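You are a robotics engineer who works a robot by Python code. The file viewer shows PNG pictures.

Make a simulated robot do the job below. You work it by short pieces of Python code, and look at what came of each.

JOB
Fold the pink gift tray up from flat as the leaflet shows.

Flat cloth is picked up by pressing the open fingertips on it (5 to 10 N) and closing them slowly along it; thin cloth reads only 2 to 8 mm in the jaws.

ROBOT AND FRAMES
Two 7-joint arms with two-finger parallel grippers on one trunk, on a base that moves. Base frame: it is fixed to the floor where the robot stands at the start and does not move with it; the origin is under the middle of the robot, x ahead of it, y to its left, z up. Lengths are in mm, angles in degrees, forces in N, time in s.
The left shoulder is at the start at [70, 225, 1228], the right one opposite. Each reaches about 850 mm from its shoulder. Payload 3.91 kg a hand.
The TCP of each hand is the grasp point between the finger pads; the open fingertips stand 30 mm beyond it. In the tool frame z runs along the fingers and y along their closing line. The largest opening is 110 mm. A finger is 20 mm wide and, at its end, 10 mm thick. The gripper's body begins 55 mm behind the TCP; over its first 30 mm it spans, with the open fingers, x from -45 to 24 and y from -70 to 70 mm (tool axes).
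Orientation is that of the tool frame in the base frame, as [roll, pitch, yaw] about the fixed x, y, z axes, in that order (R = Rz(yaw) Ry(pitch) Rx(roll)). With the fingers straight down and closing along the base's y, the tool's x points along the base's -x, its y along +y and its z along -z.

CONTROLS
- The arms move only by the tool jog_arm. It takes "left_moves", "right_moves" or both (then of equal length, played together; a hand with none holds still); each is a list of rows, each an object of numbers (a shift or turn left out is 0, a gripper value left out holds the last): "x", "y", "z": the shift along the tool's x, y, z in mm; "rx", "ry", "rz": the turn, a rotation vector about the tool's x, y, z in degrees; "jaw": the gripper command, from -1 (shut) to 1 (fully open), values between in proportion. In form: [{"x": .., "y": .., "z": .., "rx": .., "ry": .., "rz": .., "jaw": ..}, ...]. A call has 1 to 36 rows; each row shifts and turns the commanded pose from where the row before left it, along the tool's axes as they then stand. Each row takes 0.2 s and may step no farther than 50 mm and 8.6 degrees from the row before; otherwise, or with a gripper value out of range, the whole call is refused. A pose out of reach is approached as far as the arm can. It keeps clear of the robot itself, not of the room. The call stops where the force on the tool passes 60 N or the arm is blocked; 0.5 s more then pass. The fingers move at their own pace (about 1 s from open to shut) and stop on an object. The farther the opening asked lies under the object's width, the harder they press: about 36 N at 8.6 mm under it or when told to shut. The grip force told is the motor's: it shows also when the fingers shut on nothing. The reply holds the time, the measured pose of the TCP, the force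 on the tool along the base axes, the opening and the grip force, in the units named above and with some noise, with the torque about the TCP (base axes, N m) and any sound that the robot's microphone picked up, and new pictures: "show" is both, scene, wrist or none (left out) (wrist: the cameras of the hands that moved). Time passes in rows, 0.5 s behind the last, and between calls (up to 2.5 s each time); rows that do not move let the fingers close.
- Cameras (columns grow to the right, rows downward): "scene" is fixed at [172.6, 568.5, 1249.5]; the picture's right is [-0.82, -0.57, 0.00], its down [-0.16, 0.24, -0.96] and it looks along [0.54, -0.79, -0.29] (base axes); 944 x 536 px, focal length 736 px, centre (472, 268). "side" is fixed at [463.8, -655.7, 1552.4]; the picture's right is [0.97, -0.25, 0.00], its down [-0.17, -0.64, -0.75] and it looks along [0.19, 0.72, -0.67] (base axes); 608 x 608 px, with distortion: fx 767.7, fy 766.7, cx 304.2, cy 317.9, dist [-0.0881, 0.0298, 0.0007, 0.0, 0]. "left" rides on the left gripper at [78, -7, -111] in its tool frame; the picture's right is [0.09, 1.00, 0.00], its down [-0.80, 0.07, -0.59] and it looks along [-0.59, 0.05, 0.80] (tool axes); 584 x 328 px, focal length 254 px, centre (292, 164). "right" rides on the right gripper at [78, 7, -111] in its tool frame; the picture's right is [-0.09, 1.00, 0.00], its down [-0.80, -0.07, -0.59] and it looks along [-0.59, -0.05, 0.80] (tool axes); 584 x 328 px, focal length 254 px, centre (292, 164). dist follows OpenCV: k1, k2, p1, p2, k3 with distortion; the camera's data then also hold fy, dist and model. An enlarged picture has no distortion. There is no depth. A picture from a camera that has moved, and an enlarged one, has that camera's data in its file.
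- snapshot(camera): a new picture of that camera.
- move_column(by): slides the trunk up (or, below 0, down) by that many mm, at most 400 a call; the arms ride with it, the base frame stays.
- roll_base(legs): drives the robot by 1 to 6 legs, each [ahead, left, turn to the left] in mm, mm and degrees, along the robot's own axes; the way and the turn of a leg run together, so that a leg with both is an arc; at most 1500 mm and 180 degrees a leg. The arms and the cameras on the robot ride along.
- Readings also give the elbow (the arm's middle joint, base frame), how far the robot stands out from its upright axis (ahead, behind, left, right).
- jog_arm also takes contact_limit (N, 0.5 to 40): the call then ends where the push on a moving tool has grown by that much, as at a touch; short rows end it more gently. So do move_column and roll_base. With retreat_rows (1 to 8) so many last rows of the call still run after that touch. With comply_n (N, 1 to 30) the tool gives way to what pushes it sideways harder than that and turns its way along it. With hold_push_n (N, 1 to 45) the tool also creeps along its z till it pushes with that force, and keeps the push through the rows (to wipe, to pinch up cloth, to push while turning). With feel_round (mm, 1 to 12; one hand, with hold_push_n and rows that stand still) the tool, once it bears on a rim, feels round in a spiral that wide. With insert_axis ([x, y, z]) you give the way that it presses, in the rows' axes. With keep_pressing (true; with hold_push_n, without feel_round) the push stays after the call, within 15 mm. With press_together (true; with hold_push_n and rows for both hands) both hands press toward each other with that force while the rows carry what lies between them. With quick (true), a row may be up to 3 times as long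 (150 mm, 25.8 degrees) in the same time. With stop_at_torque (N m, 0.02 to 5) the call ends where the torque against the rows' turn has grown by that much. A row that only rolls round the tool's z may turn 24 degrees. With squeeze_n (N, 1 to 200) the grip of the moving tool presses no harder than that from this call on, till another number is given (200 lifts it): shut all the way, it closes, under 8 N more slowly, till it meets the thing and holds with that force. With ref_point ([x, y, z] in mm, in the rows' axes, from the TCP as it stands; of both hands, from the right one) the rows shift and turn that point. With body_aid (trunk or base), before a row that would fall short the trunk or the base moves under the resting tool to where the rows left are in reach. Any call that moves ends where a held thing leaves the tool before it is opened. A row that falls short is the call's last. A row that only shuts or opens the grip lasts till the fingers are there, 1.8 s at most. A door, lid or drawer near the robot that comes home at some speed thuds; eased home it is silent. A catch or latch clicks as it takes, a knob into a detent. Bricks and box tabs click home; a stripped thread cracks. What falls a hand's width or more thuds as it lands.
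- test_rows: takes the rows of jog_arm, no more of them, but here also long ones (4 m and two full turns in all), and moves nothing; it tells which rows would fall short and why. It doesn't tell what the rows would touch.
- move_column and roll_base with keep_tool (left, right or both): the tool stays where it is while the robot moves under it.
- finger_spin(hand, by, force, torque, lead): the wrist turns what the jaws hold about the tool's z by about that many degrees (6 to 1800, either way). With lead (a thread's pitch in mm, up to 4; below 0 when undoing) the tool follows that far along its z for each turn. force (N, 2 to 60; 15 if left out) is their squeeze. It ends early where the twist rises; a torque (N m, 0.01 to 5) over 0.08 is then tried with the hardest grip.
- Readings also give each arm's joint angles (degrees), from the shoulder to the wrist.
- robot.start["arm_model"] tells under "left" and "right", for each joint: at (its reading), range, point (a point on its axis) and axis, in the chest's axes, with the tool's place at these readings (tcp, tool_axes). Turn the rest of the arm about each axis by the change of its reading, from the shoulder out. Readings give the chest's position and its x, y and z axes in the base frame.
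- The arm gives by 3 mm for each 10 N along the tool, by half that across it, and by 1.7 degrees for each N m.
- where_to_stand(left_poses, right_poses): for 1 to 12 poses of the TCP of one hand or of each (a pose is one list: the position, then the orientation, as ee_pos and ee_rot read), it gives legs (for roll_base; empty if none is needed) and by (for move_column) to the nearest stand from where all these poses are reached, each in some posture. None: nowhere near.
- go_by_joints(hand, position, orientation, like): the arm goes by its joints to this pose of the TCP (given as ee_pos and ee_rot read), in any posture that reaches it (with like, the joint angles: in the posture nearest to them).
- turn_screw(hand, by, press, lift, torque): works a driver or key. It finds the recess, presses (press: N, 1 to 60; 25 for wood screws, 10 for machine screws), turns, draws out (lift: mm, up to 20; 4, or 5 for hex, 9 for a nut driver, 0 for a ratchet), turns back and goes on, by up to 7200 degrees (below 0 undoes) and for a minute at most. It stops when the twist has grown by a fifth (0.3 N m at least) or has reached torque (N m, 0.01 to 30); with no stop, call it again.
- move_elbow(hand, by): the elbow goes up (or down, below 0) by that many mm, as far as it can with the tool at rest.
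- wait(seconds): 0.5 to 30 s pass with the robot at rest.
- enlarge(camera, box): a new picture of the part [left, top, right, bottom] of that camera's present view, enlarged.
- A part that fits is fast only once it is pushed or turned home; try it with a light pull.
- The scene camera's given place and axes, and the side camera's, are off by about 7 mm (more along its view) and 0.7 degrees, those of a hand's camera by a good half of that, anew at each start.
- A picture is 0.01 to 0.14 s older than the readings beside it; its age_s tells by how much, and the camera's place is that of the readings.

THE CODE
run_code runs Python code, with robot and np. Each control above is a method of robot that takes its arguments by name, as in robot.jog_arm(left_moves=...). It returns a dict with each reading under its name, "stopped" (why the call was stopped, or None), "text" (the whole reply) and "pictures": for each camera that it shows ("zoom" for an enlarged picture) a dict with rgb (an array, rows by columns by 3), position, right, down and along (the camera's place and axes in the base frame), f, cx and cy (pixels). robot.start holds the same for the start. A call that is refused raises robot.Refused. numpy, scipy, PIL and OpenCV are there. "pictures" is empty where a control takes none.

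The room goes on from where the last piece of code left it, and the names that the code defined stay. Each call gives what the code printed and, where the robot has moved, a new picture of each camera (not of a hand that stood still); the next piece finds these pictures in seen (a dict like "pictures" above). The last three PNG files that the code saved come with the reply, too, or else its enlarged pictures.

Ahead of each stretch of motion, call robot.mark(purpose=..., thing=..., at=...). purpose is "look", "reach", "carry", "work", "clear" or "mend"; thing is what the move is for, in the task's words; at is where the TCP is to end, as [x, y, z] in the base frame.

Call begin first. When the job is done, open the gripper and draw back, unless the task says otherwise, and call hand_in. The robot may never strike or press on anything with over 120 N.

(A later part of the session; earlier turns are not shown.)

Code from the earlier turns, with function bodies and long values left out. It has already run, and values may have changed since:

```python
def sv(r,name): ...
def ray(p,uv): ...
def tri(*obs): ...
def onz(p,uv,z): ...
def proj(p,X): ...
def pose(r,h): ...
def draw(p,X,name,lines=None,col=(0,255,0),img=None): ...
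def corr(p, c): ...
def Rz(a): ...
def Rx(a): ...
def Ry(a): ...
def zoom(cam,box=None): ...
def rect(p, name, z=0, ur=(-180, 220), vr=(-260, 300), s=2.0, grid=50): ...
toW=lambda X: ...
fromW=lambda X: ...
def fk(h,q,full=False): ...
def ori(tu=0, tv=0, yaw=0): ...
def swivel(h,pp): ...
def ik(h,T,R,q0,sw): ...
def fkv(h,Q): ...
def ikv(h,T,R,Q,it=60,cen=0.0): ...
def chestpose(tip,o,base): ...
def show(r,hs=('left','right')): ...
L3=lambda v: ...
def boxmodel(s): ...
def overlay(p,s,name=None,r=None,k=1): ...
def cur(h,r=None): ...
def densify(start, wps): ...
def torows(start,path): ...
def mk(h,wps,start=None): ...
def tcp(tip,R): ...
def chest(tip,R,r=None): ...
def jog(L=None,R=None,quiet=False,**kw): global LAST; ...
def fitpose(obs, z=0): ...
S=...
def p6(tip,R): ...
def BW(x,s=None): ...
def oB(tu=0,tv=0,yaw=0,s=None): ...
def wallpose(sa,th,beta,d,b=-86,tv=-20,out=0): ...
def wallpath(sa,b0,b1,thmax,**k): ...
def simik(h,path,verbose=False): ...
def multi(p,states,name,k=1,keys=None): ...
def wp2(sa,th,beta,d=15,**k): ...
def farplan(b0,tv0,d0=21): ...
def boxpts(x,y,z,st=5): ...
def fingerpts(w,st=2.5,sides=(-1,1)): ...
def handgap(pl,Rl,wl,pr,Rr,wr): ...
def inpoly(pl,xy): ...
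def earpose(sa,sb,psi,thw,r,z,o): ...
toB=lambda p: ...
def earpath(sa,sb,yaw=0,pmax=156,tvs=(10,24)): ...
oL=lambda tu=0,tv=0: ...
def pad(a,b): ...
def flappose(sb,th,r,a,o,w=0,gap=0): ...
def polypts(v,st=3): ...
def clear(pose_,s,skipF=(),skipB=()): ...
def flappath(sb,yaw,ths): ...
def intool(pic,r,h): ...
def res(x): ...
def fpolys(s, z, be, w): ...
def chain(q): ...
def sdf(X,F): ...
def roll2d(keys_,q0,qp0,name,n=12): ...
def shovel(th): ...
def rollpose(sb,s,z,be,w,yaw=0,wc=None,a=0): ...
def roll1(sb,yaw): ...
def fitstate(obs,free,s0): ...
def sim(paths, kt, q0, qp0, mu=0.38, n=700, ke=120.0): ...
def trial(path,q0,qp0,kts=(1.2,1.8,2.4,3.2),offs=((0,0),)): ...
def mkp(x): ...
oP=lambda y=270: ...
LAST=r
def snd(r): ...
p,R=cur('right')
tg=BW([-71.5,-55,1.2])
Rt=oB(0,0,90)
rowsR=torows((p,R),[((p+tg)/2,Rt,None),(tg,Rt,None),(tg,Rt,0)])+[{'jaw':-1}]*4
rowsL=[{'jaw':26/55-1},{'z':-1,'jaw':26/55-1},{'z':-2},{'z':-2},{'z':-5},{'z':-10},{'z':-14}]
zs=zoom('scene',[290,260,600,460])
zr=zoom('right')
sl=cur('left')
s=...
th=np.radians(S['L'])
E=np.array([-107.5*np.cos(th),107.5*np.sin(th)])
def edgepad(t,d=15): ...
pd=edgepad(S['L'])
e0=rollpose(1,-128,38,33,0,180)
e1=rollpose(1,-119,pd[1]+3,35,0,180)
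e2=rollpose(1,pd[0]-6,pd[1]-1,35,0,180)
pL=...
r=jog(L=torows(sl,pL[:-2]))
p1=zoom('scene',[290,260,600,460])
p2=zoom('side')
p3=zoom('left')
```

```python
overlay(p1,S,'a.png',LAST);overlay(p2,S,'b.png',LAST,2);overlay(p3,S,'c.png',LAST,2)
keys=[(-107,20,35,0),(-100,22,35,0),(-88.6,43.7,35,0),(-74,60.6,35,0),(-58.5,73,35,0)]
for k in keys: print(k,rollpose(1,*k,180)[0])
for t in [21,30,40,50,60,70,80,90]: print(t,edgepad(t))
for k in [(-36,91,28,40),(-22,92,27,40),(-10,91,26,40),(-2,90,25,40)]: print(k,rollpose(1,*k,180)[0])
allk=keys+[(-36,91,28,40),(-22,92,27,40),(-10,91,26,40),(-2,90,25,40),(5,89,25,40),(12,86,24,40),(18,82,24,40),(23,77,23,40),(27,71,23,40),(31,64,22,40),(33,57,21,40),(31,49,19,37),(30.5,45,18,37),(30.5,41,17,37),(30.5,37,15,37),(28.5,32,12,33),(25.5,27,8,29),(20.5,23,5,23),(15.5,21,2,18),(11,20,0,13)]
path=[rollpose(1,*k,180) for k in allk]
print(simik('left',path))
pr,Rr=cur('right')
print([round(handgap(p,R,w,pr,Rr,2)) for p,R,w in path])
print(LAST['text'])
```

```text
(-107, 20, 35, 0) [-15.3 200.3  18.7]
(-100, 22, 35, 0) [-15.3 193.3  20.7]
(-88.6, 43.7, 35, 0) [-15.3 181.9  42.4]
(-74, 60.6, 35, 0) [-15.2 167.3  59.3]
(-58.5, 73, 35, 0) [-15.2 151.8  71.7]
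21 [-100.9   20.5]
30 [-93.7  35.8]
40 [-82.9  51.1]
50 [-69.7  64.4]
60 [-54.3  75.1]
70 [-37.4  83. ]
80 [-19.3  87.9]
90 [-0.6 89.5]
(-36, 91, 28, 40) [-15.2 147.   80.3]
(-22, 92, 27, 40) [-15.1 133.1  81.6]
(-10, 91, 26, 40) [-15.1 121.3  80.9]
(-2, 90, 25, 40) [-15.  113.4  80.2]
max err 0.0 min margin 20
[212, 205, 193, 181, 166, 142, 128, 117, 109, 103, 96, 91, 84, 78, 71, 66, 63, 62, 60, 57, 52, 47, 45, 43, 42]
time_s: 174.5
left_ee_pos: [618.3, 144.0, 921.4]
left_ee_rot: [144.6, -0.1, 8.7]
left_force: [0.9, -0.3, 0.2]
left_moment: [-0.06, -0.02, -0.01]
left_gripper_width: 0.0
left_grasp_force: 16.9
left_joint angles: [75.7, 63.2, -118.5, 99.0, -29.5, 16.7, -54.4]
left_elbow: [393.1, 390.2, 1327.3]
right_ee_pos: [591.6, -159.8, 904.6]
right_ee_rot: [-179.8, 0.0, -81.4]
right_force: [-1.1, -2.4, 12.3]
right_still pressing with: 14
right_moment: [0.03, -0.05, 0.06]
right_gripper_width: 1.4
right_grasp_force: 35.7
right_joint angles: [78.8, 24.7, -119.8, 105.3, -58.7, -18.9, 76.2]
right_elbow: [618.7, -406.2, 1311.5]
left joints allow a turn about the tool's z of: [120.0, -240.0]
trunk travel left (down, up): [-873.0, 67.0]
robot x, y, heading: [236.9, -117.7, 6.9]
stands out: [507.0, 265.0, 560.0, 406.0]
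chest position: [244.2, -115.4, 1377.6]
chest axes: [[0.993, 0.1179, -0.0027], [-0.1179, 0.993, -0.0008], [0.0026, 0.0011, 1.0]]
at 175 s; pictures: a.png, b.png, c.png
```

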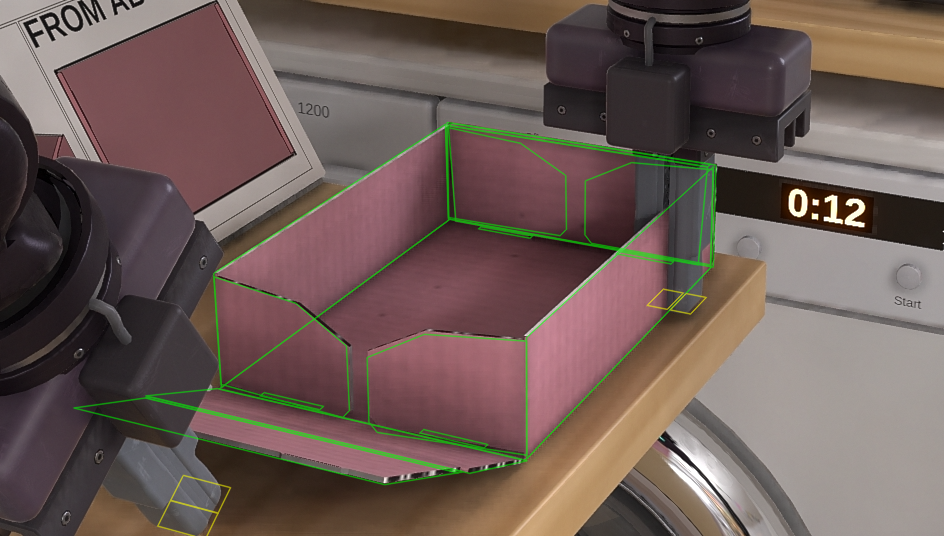

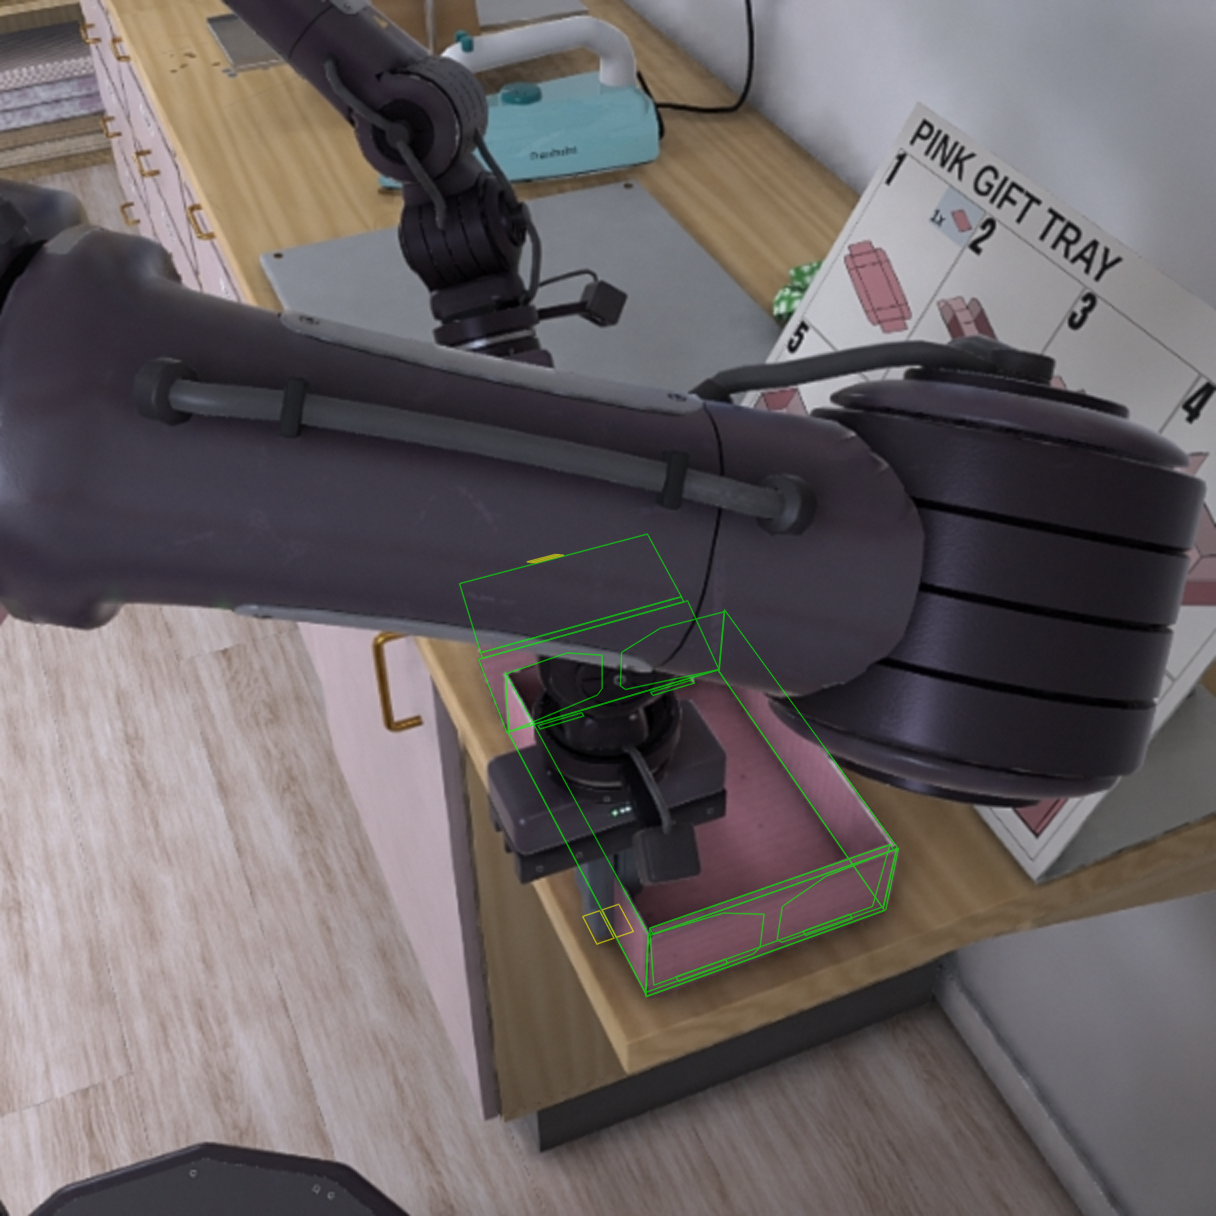

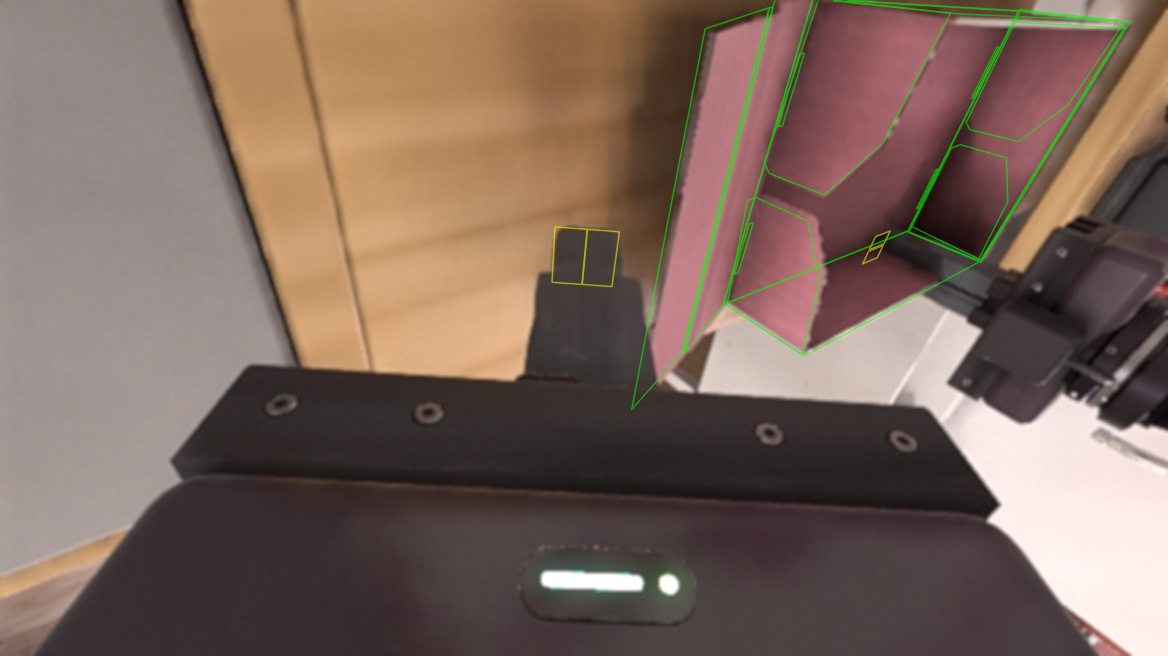

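```python
keys=[(-107,20,35,0),(-100,22,35,0),(-93.7,35.8,35,0),(-82.9,51.1,35,0),(-69.7,64.4,35,0),(-58.5,73,35,0)]
wps=[(*rollpose(1,*k,180)[:2],None,5) for k in keys]
rows=mk('left',wps);print(len(rows))
robot.mark(purpose='work',thing='left end wall of the pink gift tray',at=tcp(*wps[-1][:2]))
r=jog(L=rows,contact_limit=8);snd(r)
S['L']=58
p1=zoom('scene',[290,260,600,460]);p3=zoom('left')
overlay(p1,S,'a.png',LAST);overlay(p3,S,'c.png',LAST,2)
```

```text
20
stopped: None t 178.9
left tipW [-16.6 152.1  72.6] lean [ 0.2 34.8] yaw -179.9 F [ 0.1 -0.7 -0.7] M [0.02, -0.01, 0.01] w 0.0 16.5 q [80.8, 60.6, -115.9, 107.8, -33.8, 10.5, -44.7] el [409.5, 381.4, 1342.2]
right_still pressing with : 14
left joints allow a turn about the tool's z of : [130.0, -220.0]
TEXT: []
at 179 s; pictures: scene, left, side, a.png, c.png
```

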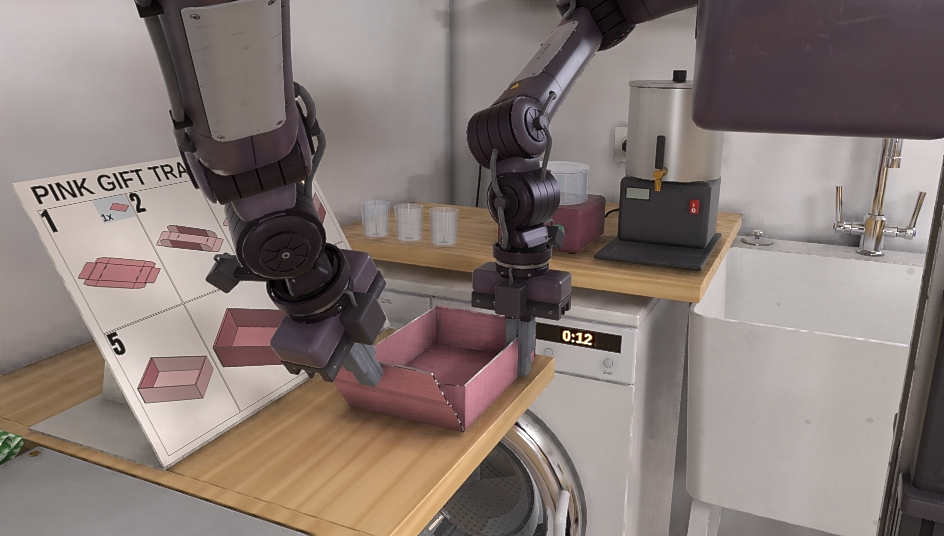

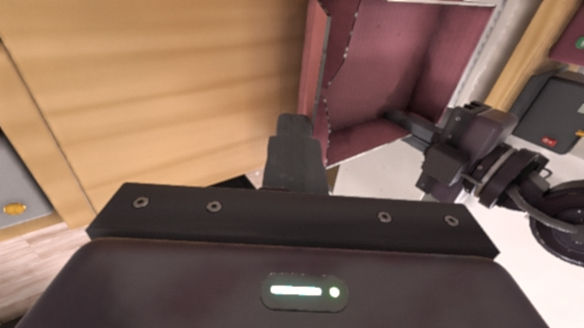

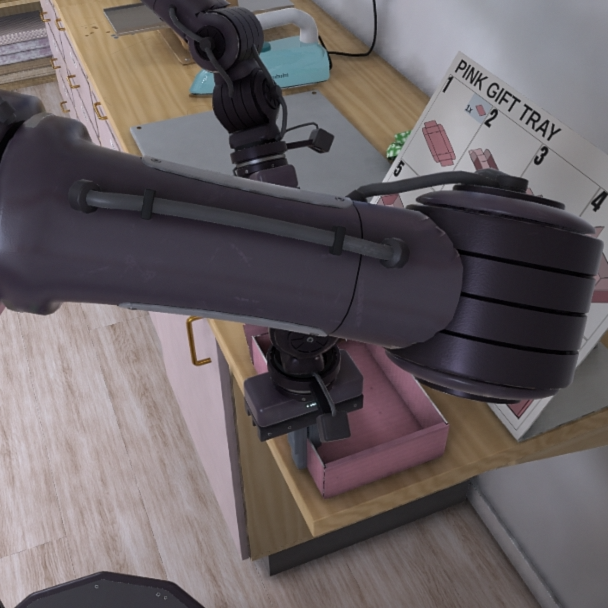

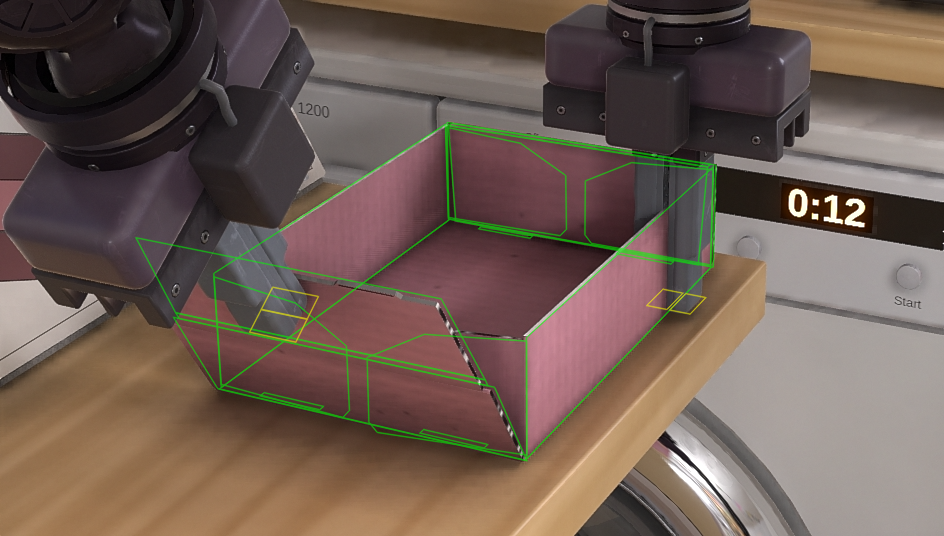

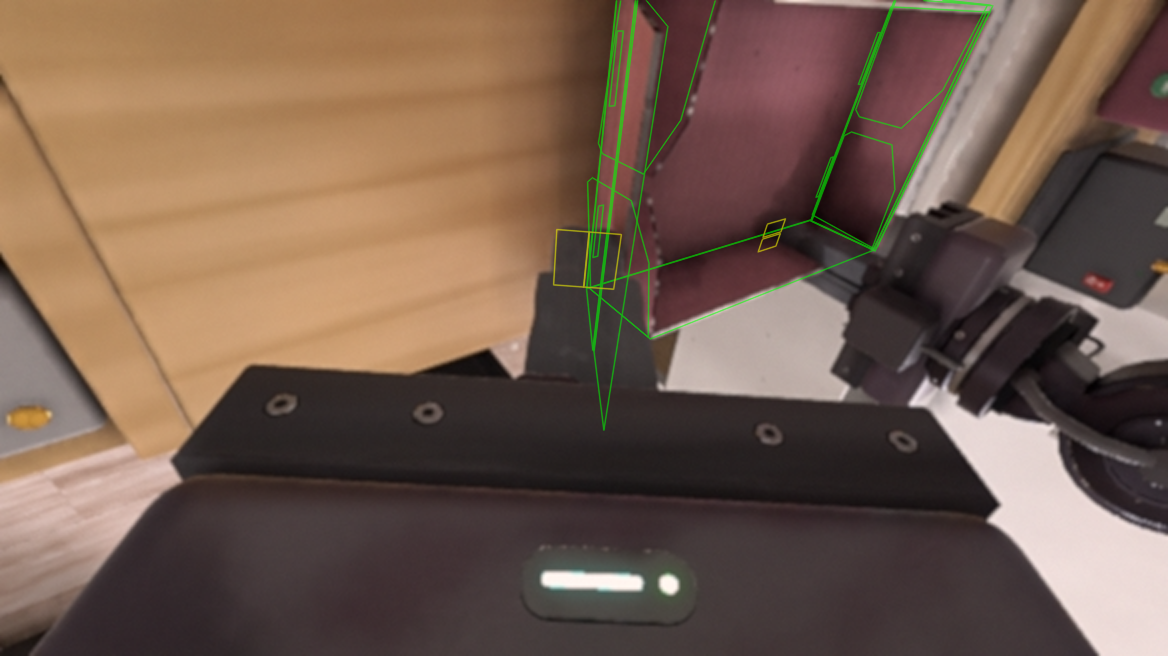

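```python
keys=[((-36,91,28,40),2.5),((-22,92,27,40),5),((-10,91,26,40),4.5),((-2,90,25,40),4)]
wps=[(*rollpose(1,*k,180),st) for k,st in keys]
rows=mk('left',wps);print(len(rows))
robot.mark(purpose='work',thing='left end wall of the pink gift tray',at=tcp(*wps[-1][:2]))
r=jog(L=rows,contact_limit=8);snd(r)
S.update(L=90,Ls=5,Li=5,NL=90,FL=90)
p1=zoom('scene',[290,260,600,460]);p3=zoom('left')
overlay(p1,S,'a.png',LAST);overlay(p3,S,'c.png',LAST,2)
```

```text
12
stopped: None t 181.7
left tipW [-13.4 114.3  80.4] lean [-0.6 25. ] yaw -179.7 F [-0.3  0.7  0.8] M [-0.01, 0.0, -0.02] w 39.9 0.1 q [83.4, 50.5, -113.3, 110.3, -42.7, -0.7, -33.0] el [458.4, 359.5, 1344.7]
right_still pressing with : 14
left joints allow a turn about the tool's z of : [150.0, -210.0]
TEXT: []
at 182 s; pictures: scene, left, side, a.png, c.png
```

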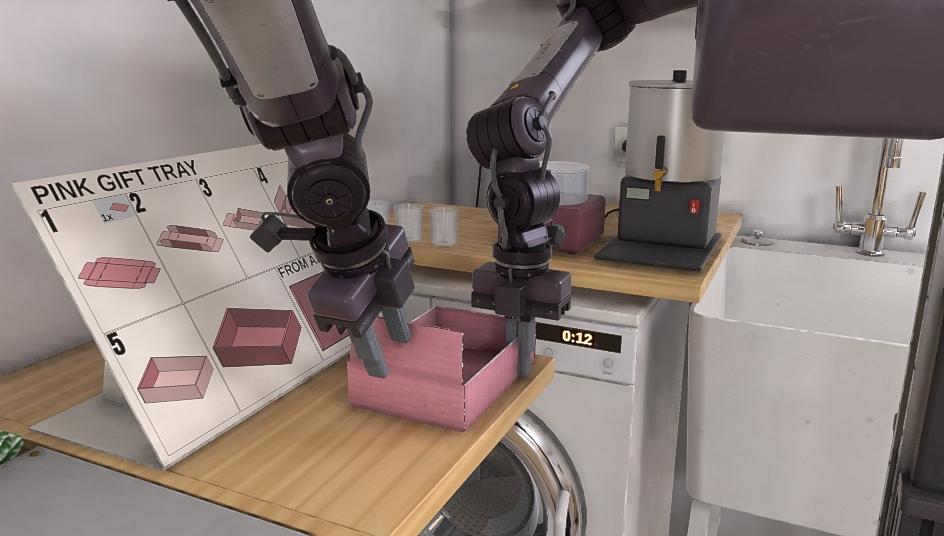

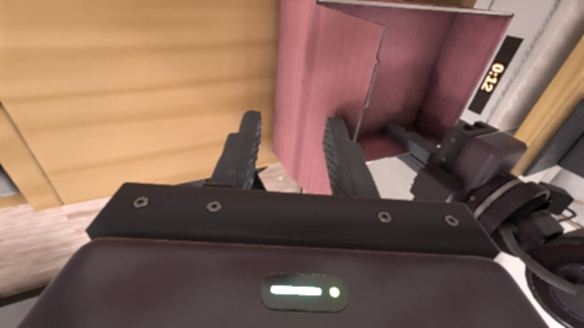

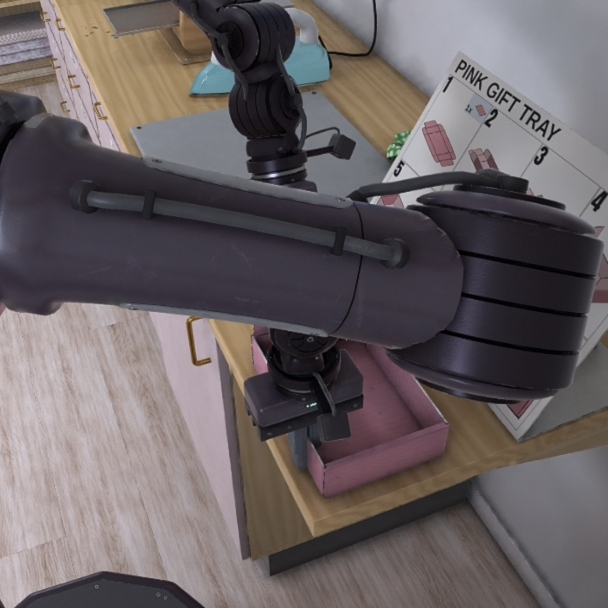

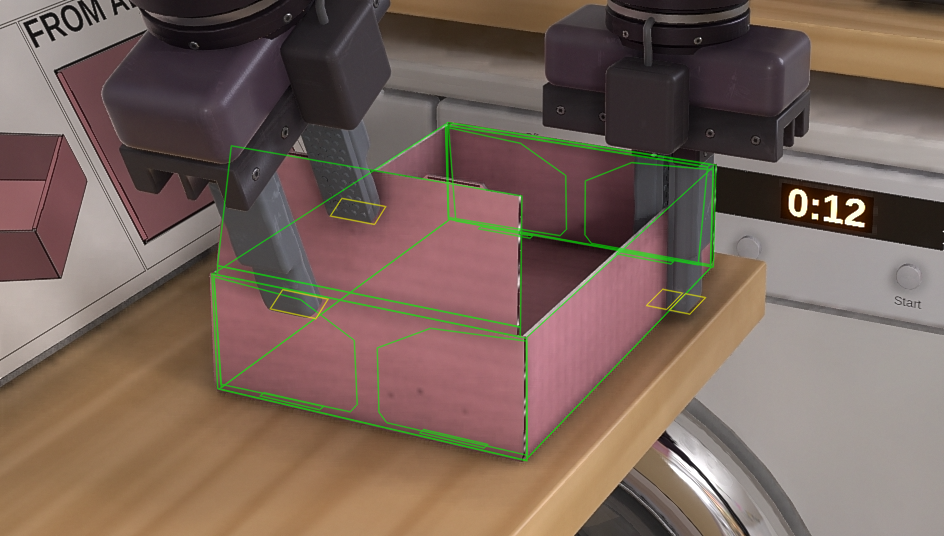

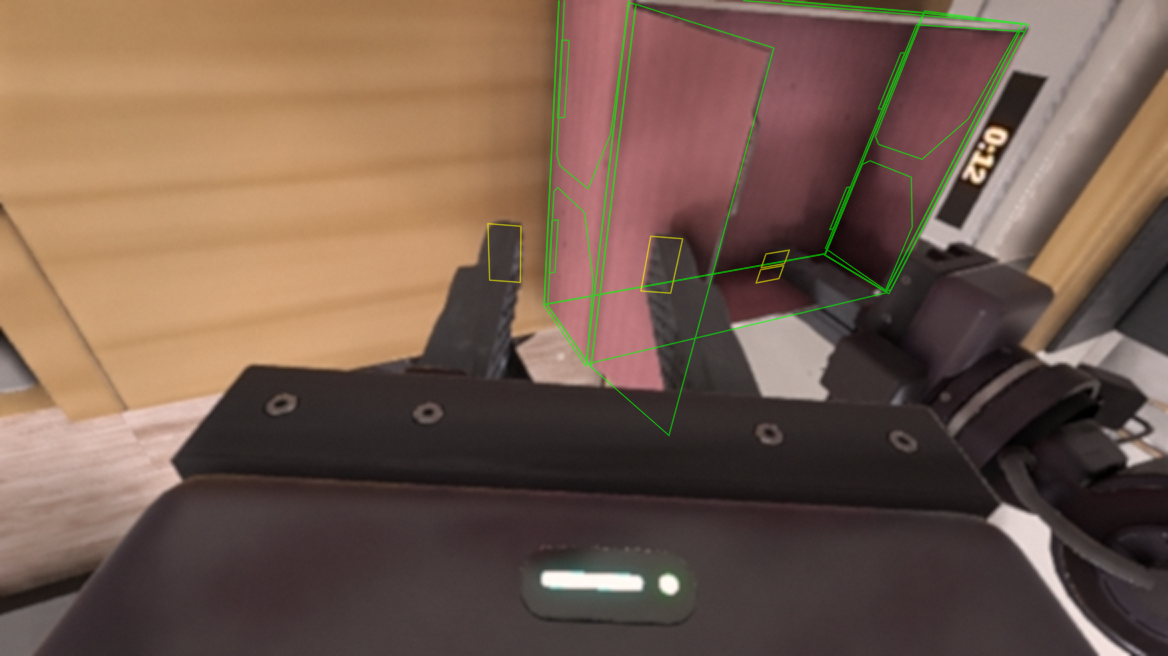

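```python
keys=[((5,89,25,40),4),((12,86,24,40),4),((18,82,24,40),4),((23,77,23,40),4)]
wps=[(*rollpose(1,*k,180),st) for k,st in keys]
p,R=cur('left');st=(p+np.array([-0.8,0,0]),R)
rows=mk('left',wps,st);print(len(rows))
robot.mark(purpose='work',thing='left inner wall of the pink gift tray',at=tcp(*wps[-1][:2]))
r=jog(L=rows,contact_limit=10);snd(r)
S.update(L=91,Ls=27,Li=27)
p1=zoom('scene',[290,260,600,460]);p3=zoom('left')
overlay(p1,S,'a.png',LAST);overlay(p3,S,'c.png',LAST,2)
```

```text
9
stopped: None t 183.9
left tipW [-14.9  86.5  67.9] lean [ 0. 23.] yaw 180.0 F [-0.2  1.2  0.6] M [0.0, 0.02, -0.01] w 40.0 0.0 q [81.7, 43.8, -112.7, 107.4, -43.8, -3.1, -29.6] el [483.0, 334.2, 1337.0]
right_still pressing with : 14
left joints allow a turn about the tool's z of : [150.0, -210.0]
TEXT: []
at 184 s; pictures: scene, left, side, a.png, c.png
```

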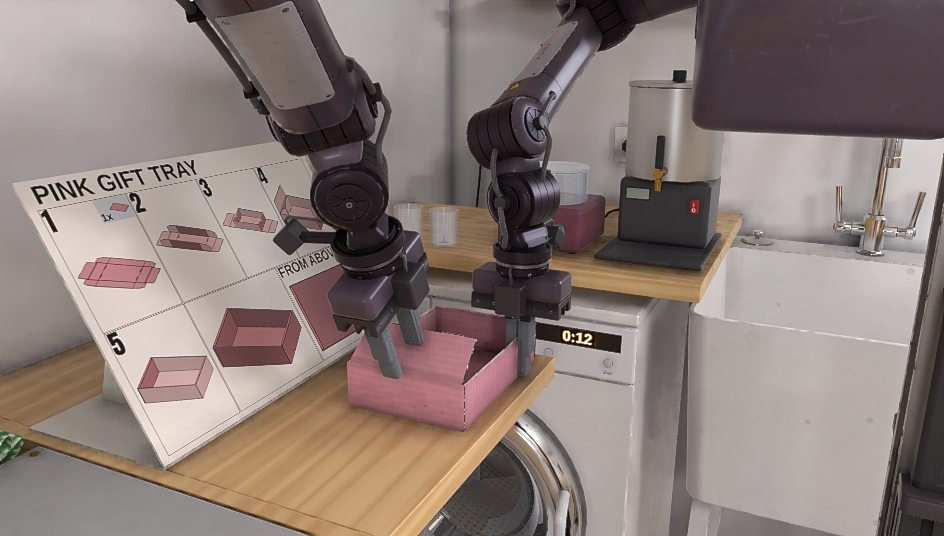

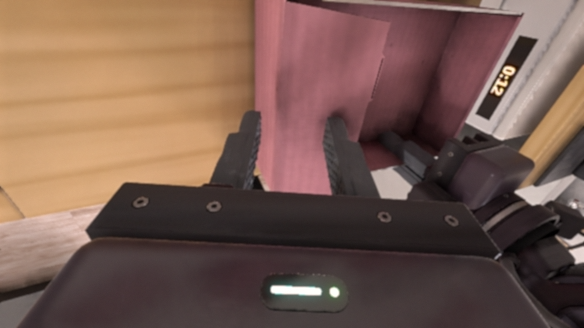

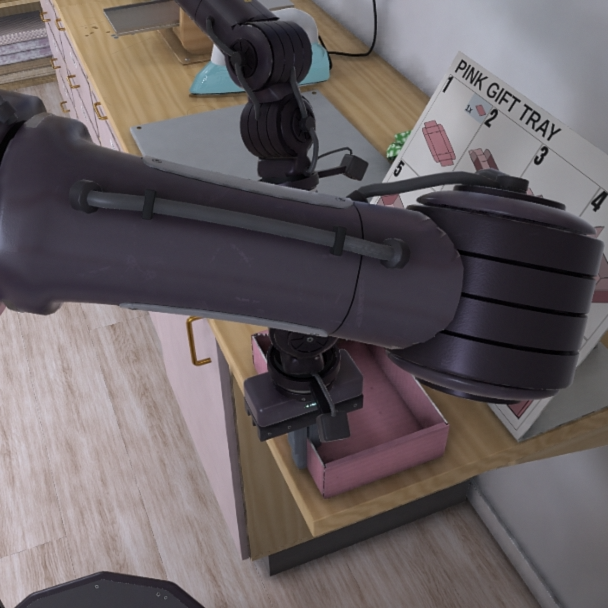

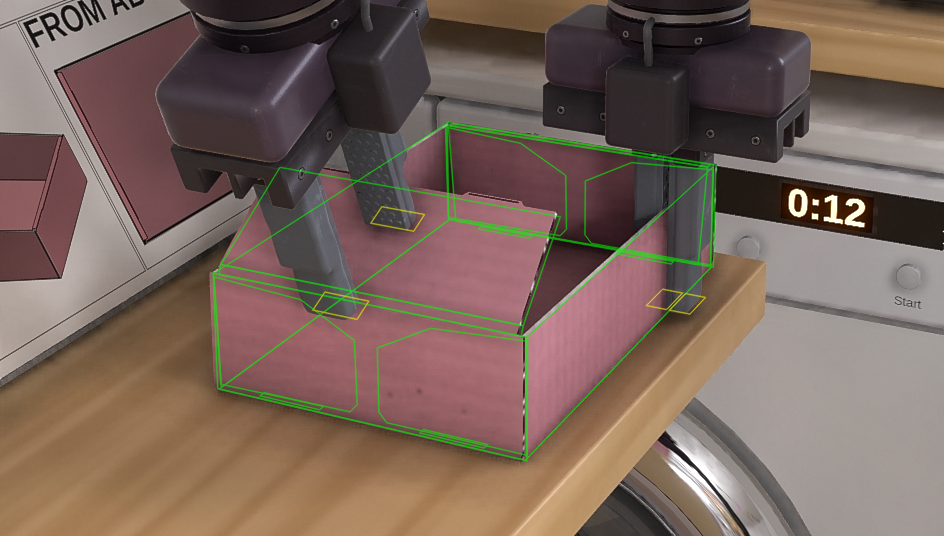

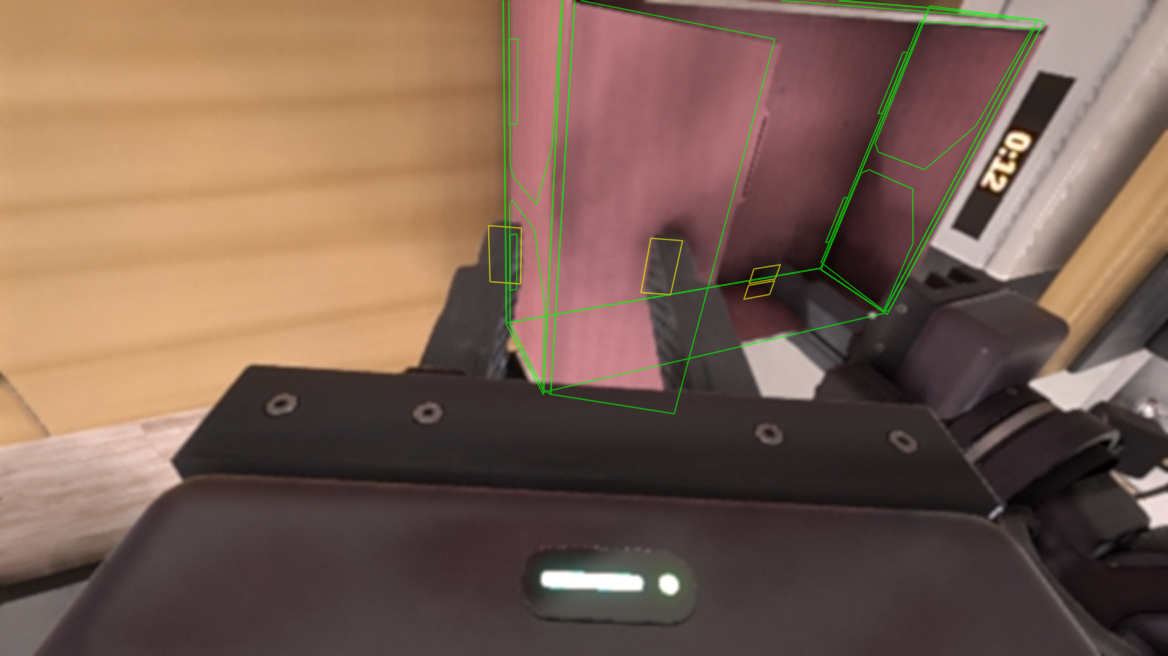

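```python
keys=[((27,71,23,40),4),((31,64,22,40),4.2),((33,57,21,40),4),((31,49,19,37),4),((30.5,45,18,37),4),((30.5,41,17,37),4),((30.5,37,15,37),4)]
wps=[(*rollpose(1,*k,180),st) for k,st in keys]
rows=mk('left',wps);print(len(rows))
robot.mark(purpose='work',thing='left inner wall of the pink gift tray',at=tcp(*wps[-1][:2]))
r=jog(L=rows,contact_limit=12);snd(r)
S.update(L=91,Ls=62,Li=62)
p1=zoom('scene',[290,260,600,460]);p3=zoom('left')
overlay(p1,S,'a.png',LAST);overlay(p3,S,'c.png',LAST,2)
```

```text
11
stopped: None t 186.6
left tipW [-14.1  81.4  32.5] lean [-0.3 15.3] yaw -179.6 F [-0.7 -2.   2.1] M [-0.1, -0.0, -0.02] w 37.1 1.3 q [80.5, 34.6, -115.3, 101.6, -46.8, -7.6, -25.2] el [515.7, 300.2, 1328.6]
right_still pressing with : 14
left joints allow a turn about the tool's z of : [160.0, -210.0]
TEXT: []
at 187 s; pictures: scene, left, side, a.png, c.png
```

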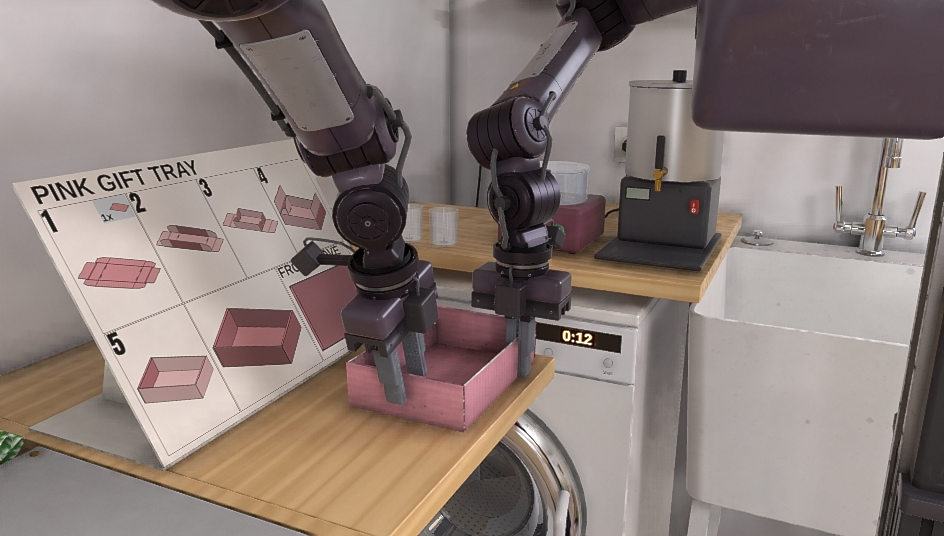

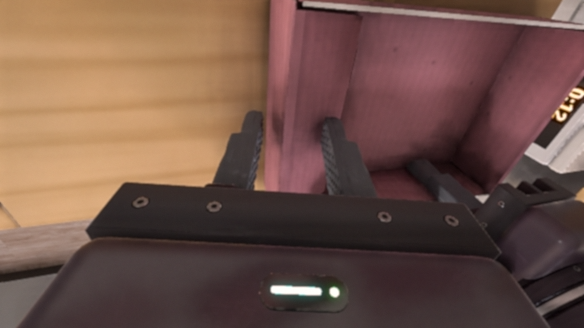

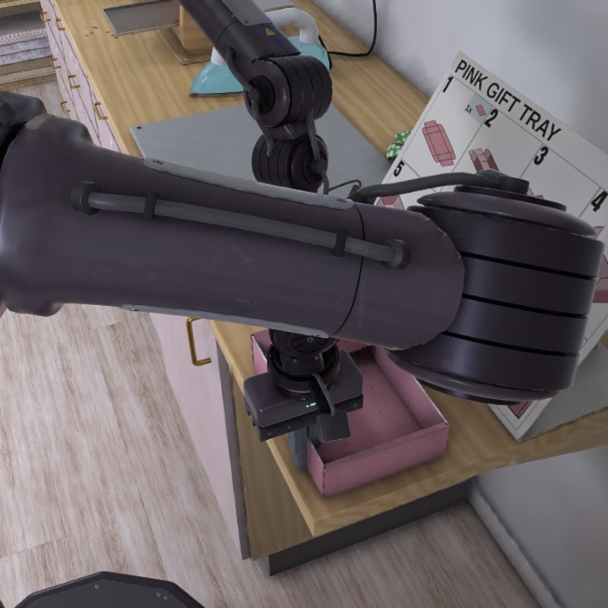

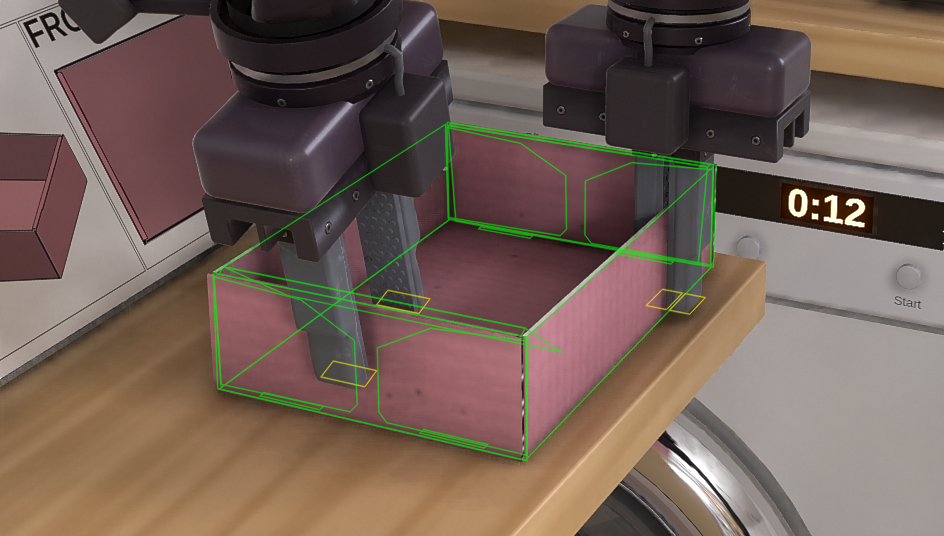

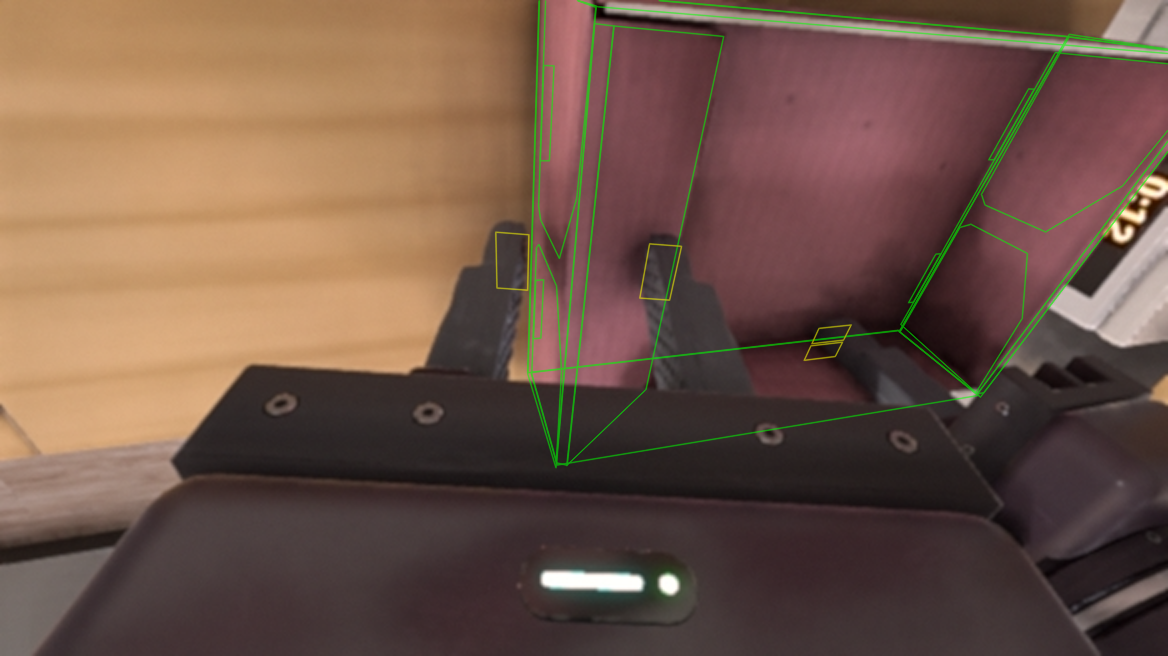

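```python
keys=[((28.5,33,12,33),3),((25.5,29,8,29),2),((20.5,25.5,5,23),1.6),((15.5,24,2,18),1.4),((11,24,0,13),1.4)]
wps=[(*rollpose(1,*k,180),st) for k,st in keys]
p,R=cur('left');st=(p+np.array([-0.4,0,-0.8]),R)
rows=mk('left',wps,st);print(len(rows))
for x in rows: print(x)
robot.mark(purpose='work',thing='left inner wall of the pink gift tray',at=tcp(*wps[-1][:2]))
r=jog(L=rows,contact_limit=14);snd(r)
S.update(L=90,Ls=80,Li=85)
p1=zoom('scene',[290,260,600,460]);p3=zoom('left')
overlay(p1,S,'a.png',LAST);overlay(p3,S,'c.png',LAST,2)
```

```text
11
{'x': -0.131, 'y': 0.619, 'z': 1.723, 'rx': 1.65, 'ry': -0.133, 'rz': 0.122, 'jaw': -0.4}
{'x': -0.128, 'y': 0.669, 'z': 1.73, 'rx': 1.65, 'ry': -0.133, 'rz': 0.122, 'jaw': -0.4}
{'x': -0.0, 'y': 0.182, 'z': 1.157, 'rx': 2.0, 'ry': -0.0, 'rz': -0.0, 'jaw': -0.4727}
{'x': 0.0, 'y': 0.222, 'z': 1.186, 'rx': 2.0, 'ry': -0.0, 'rz': -0.0, 'jaw': -0.4727}
{'x': -0.0, 'y': -0.284, 'z': 0.727, 'rx': 1.0, 'ry': -0.0, 'rz': -0.0, 'jaw': -0.5818}
{'x': -0.0, 'y': -0.271, 'z': 0.741, 'rx': 1.0, 'ry': -0.0, 'rz': -0.0, 'jaw': -0.5818}
{'x': -0.0, 'y': -0.258, 'z': 0.755, 'rx': 1.0, 'ry': -0.0, 'rz': -0.0, 'jaw': -0.5818}
{'x': 0.0, 'y': -0.514, 'z': 0.304, 'rx': 1.5, 'ry': -0.0, 'rz': -0.0, 'jaw': -0.6727}
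{'x': -0.0, 'y': -0.506, 'z': 0.338, 'rx': 1.5, 'ry': -0.0, 'rz': 0.0, 'jaw': -0.6727}
{'x': -0.0, 'y': -0.473, 'z': -0.187, 'rx': 1.0, 'ry': -0.0, 'rz': -0.0, 'jaw': -0.7636}
{'x': 0.0, 'y': -0.476, 'z': -0.17, 'rx': 1.0, 'ry': -0.0, 'rz': 0.0, 'jaw': -0.7636}
stopped: None t 189.1
left tipW [-15.6  86.9  20.4] lean [0.3 0.2] yaw -179.9 F [-0.9 -5.3  0.6] M [-0.39, -0.0, 0.07] w 15.6 8.6 q [81.6, 21.3, -116.3, 94.9, -61.2, -10.0, -15.2] el [551.4, 240.3, 1326.6]
right_still pressing with : 14
left joints allow a turn about the tool's z of : [170.0, -200.0]
TEXT: []
at 189 s; pictures: scene, left, side, a.png, c.png
```

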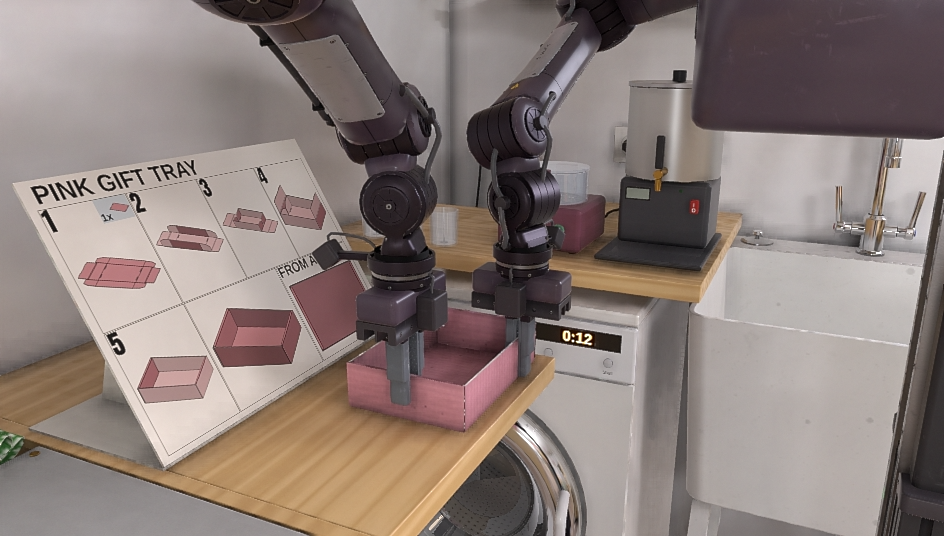

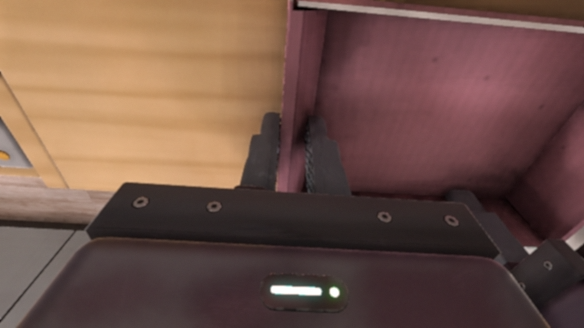

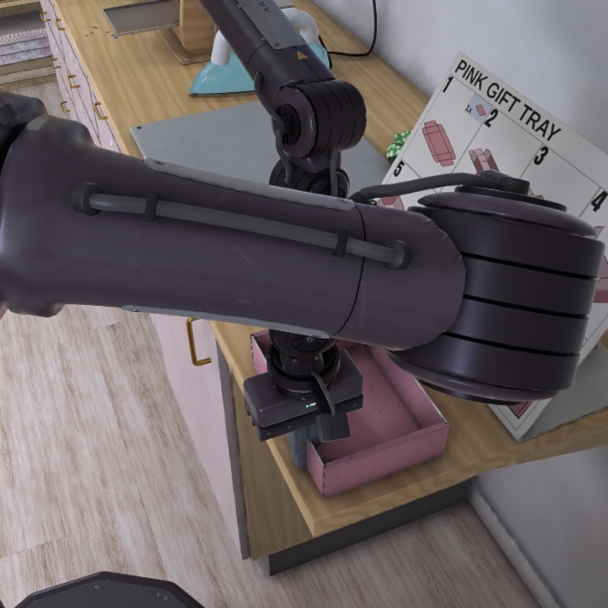

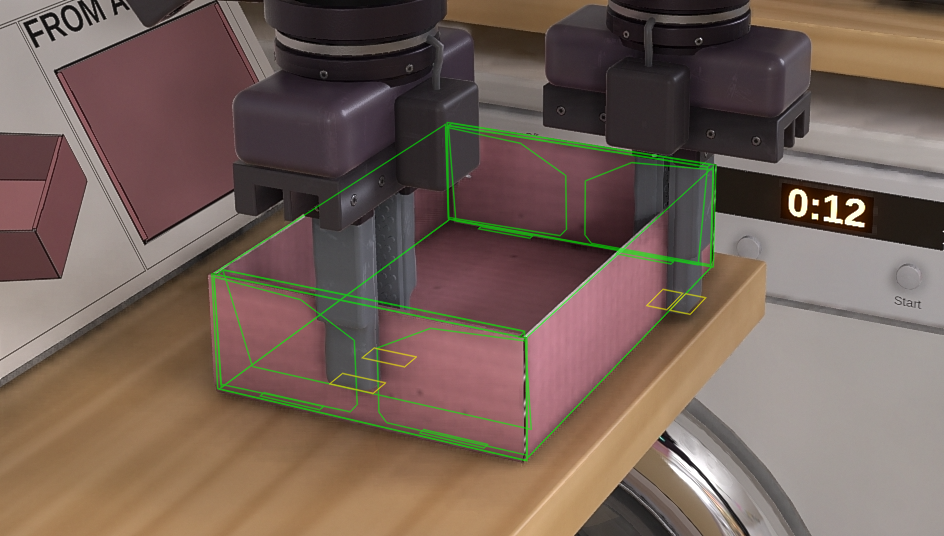

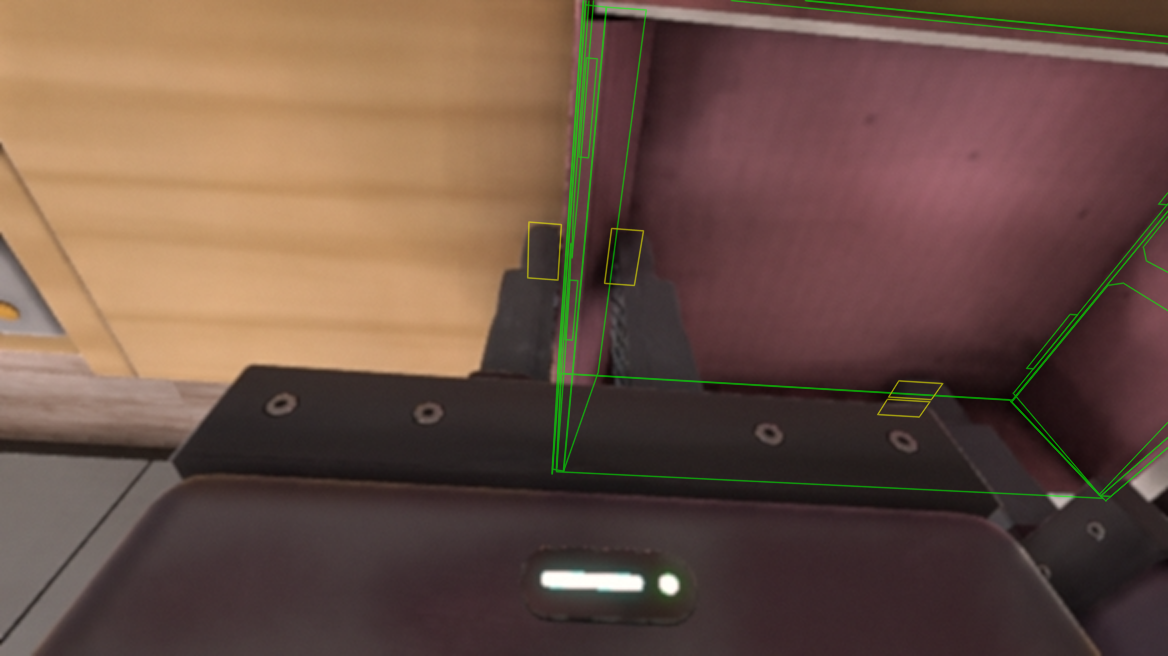

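```python
p,R=cur('left')
robot.mark(purpose='work',thing='left inner wall of the pink gift tray',at=tcp(p+np.array([0,4,4]),R))
rows=[{'z':-1.4,'y':-0.3,'jaw':-1}]*3+[{'y':-0.6,'jaw':-1}]*3+[{'x':0}]*2
r=jog(L=rows,squeeze_n=22);snd(r)
S.update(L=90,Ls=90,Li=90)
p1=zoom('scene',[290,260,600,460]);p3=zoom('left')
overlay(p1,S,'a.png',LAST);overlay(p3,S,'c.png',LAST,2)
```

```text
stopped: None t 190.7
left tipW [-15.3  91.2  23.3] lean [0.2 0. ] yaw -179.9 F [-1.1 -3.  -2. ] M [-0.03, -0.11, 0.05] w 5.7 21.1 q [82.0, 21.8, -116.2, 95.5, -61.7, -10.1, -15.1] el [550.7, 240.4, 1327.6]
left_mean force : [-0.37, -3.02, -3.07]
right_mean force : [-0.47, 1.56, 13.93]
right_still pressing with : 14
left joints allow a turn about the tool's z of : [170.0, -200.0]
TEXT: []
at 191 s; pictures: scene, left, side, a.png, c.png
```

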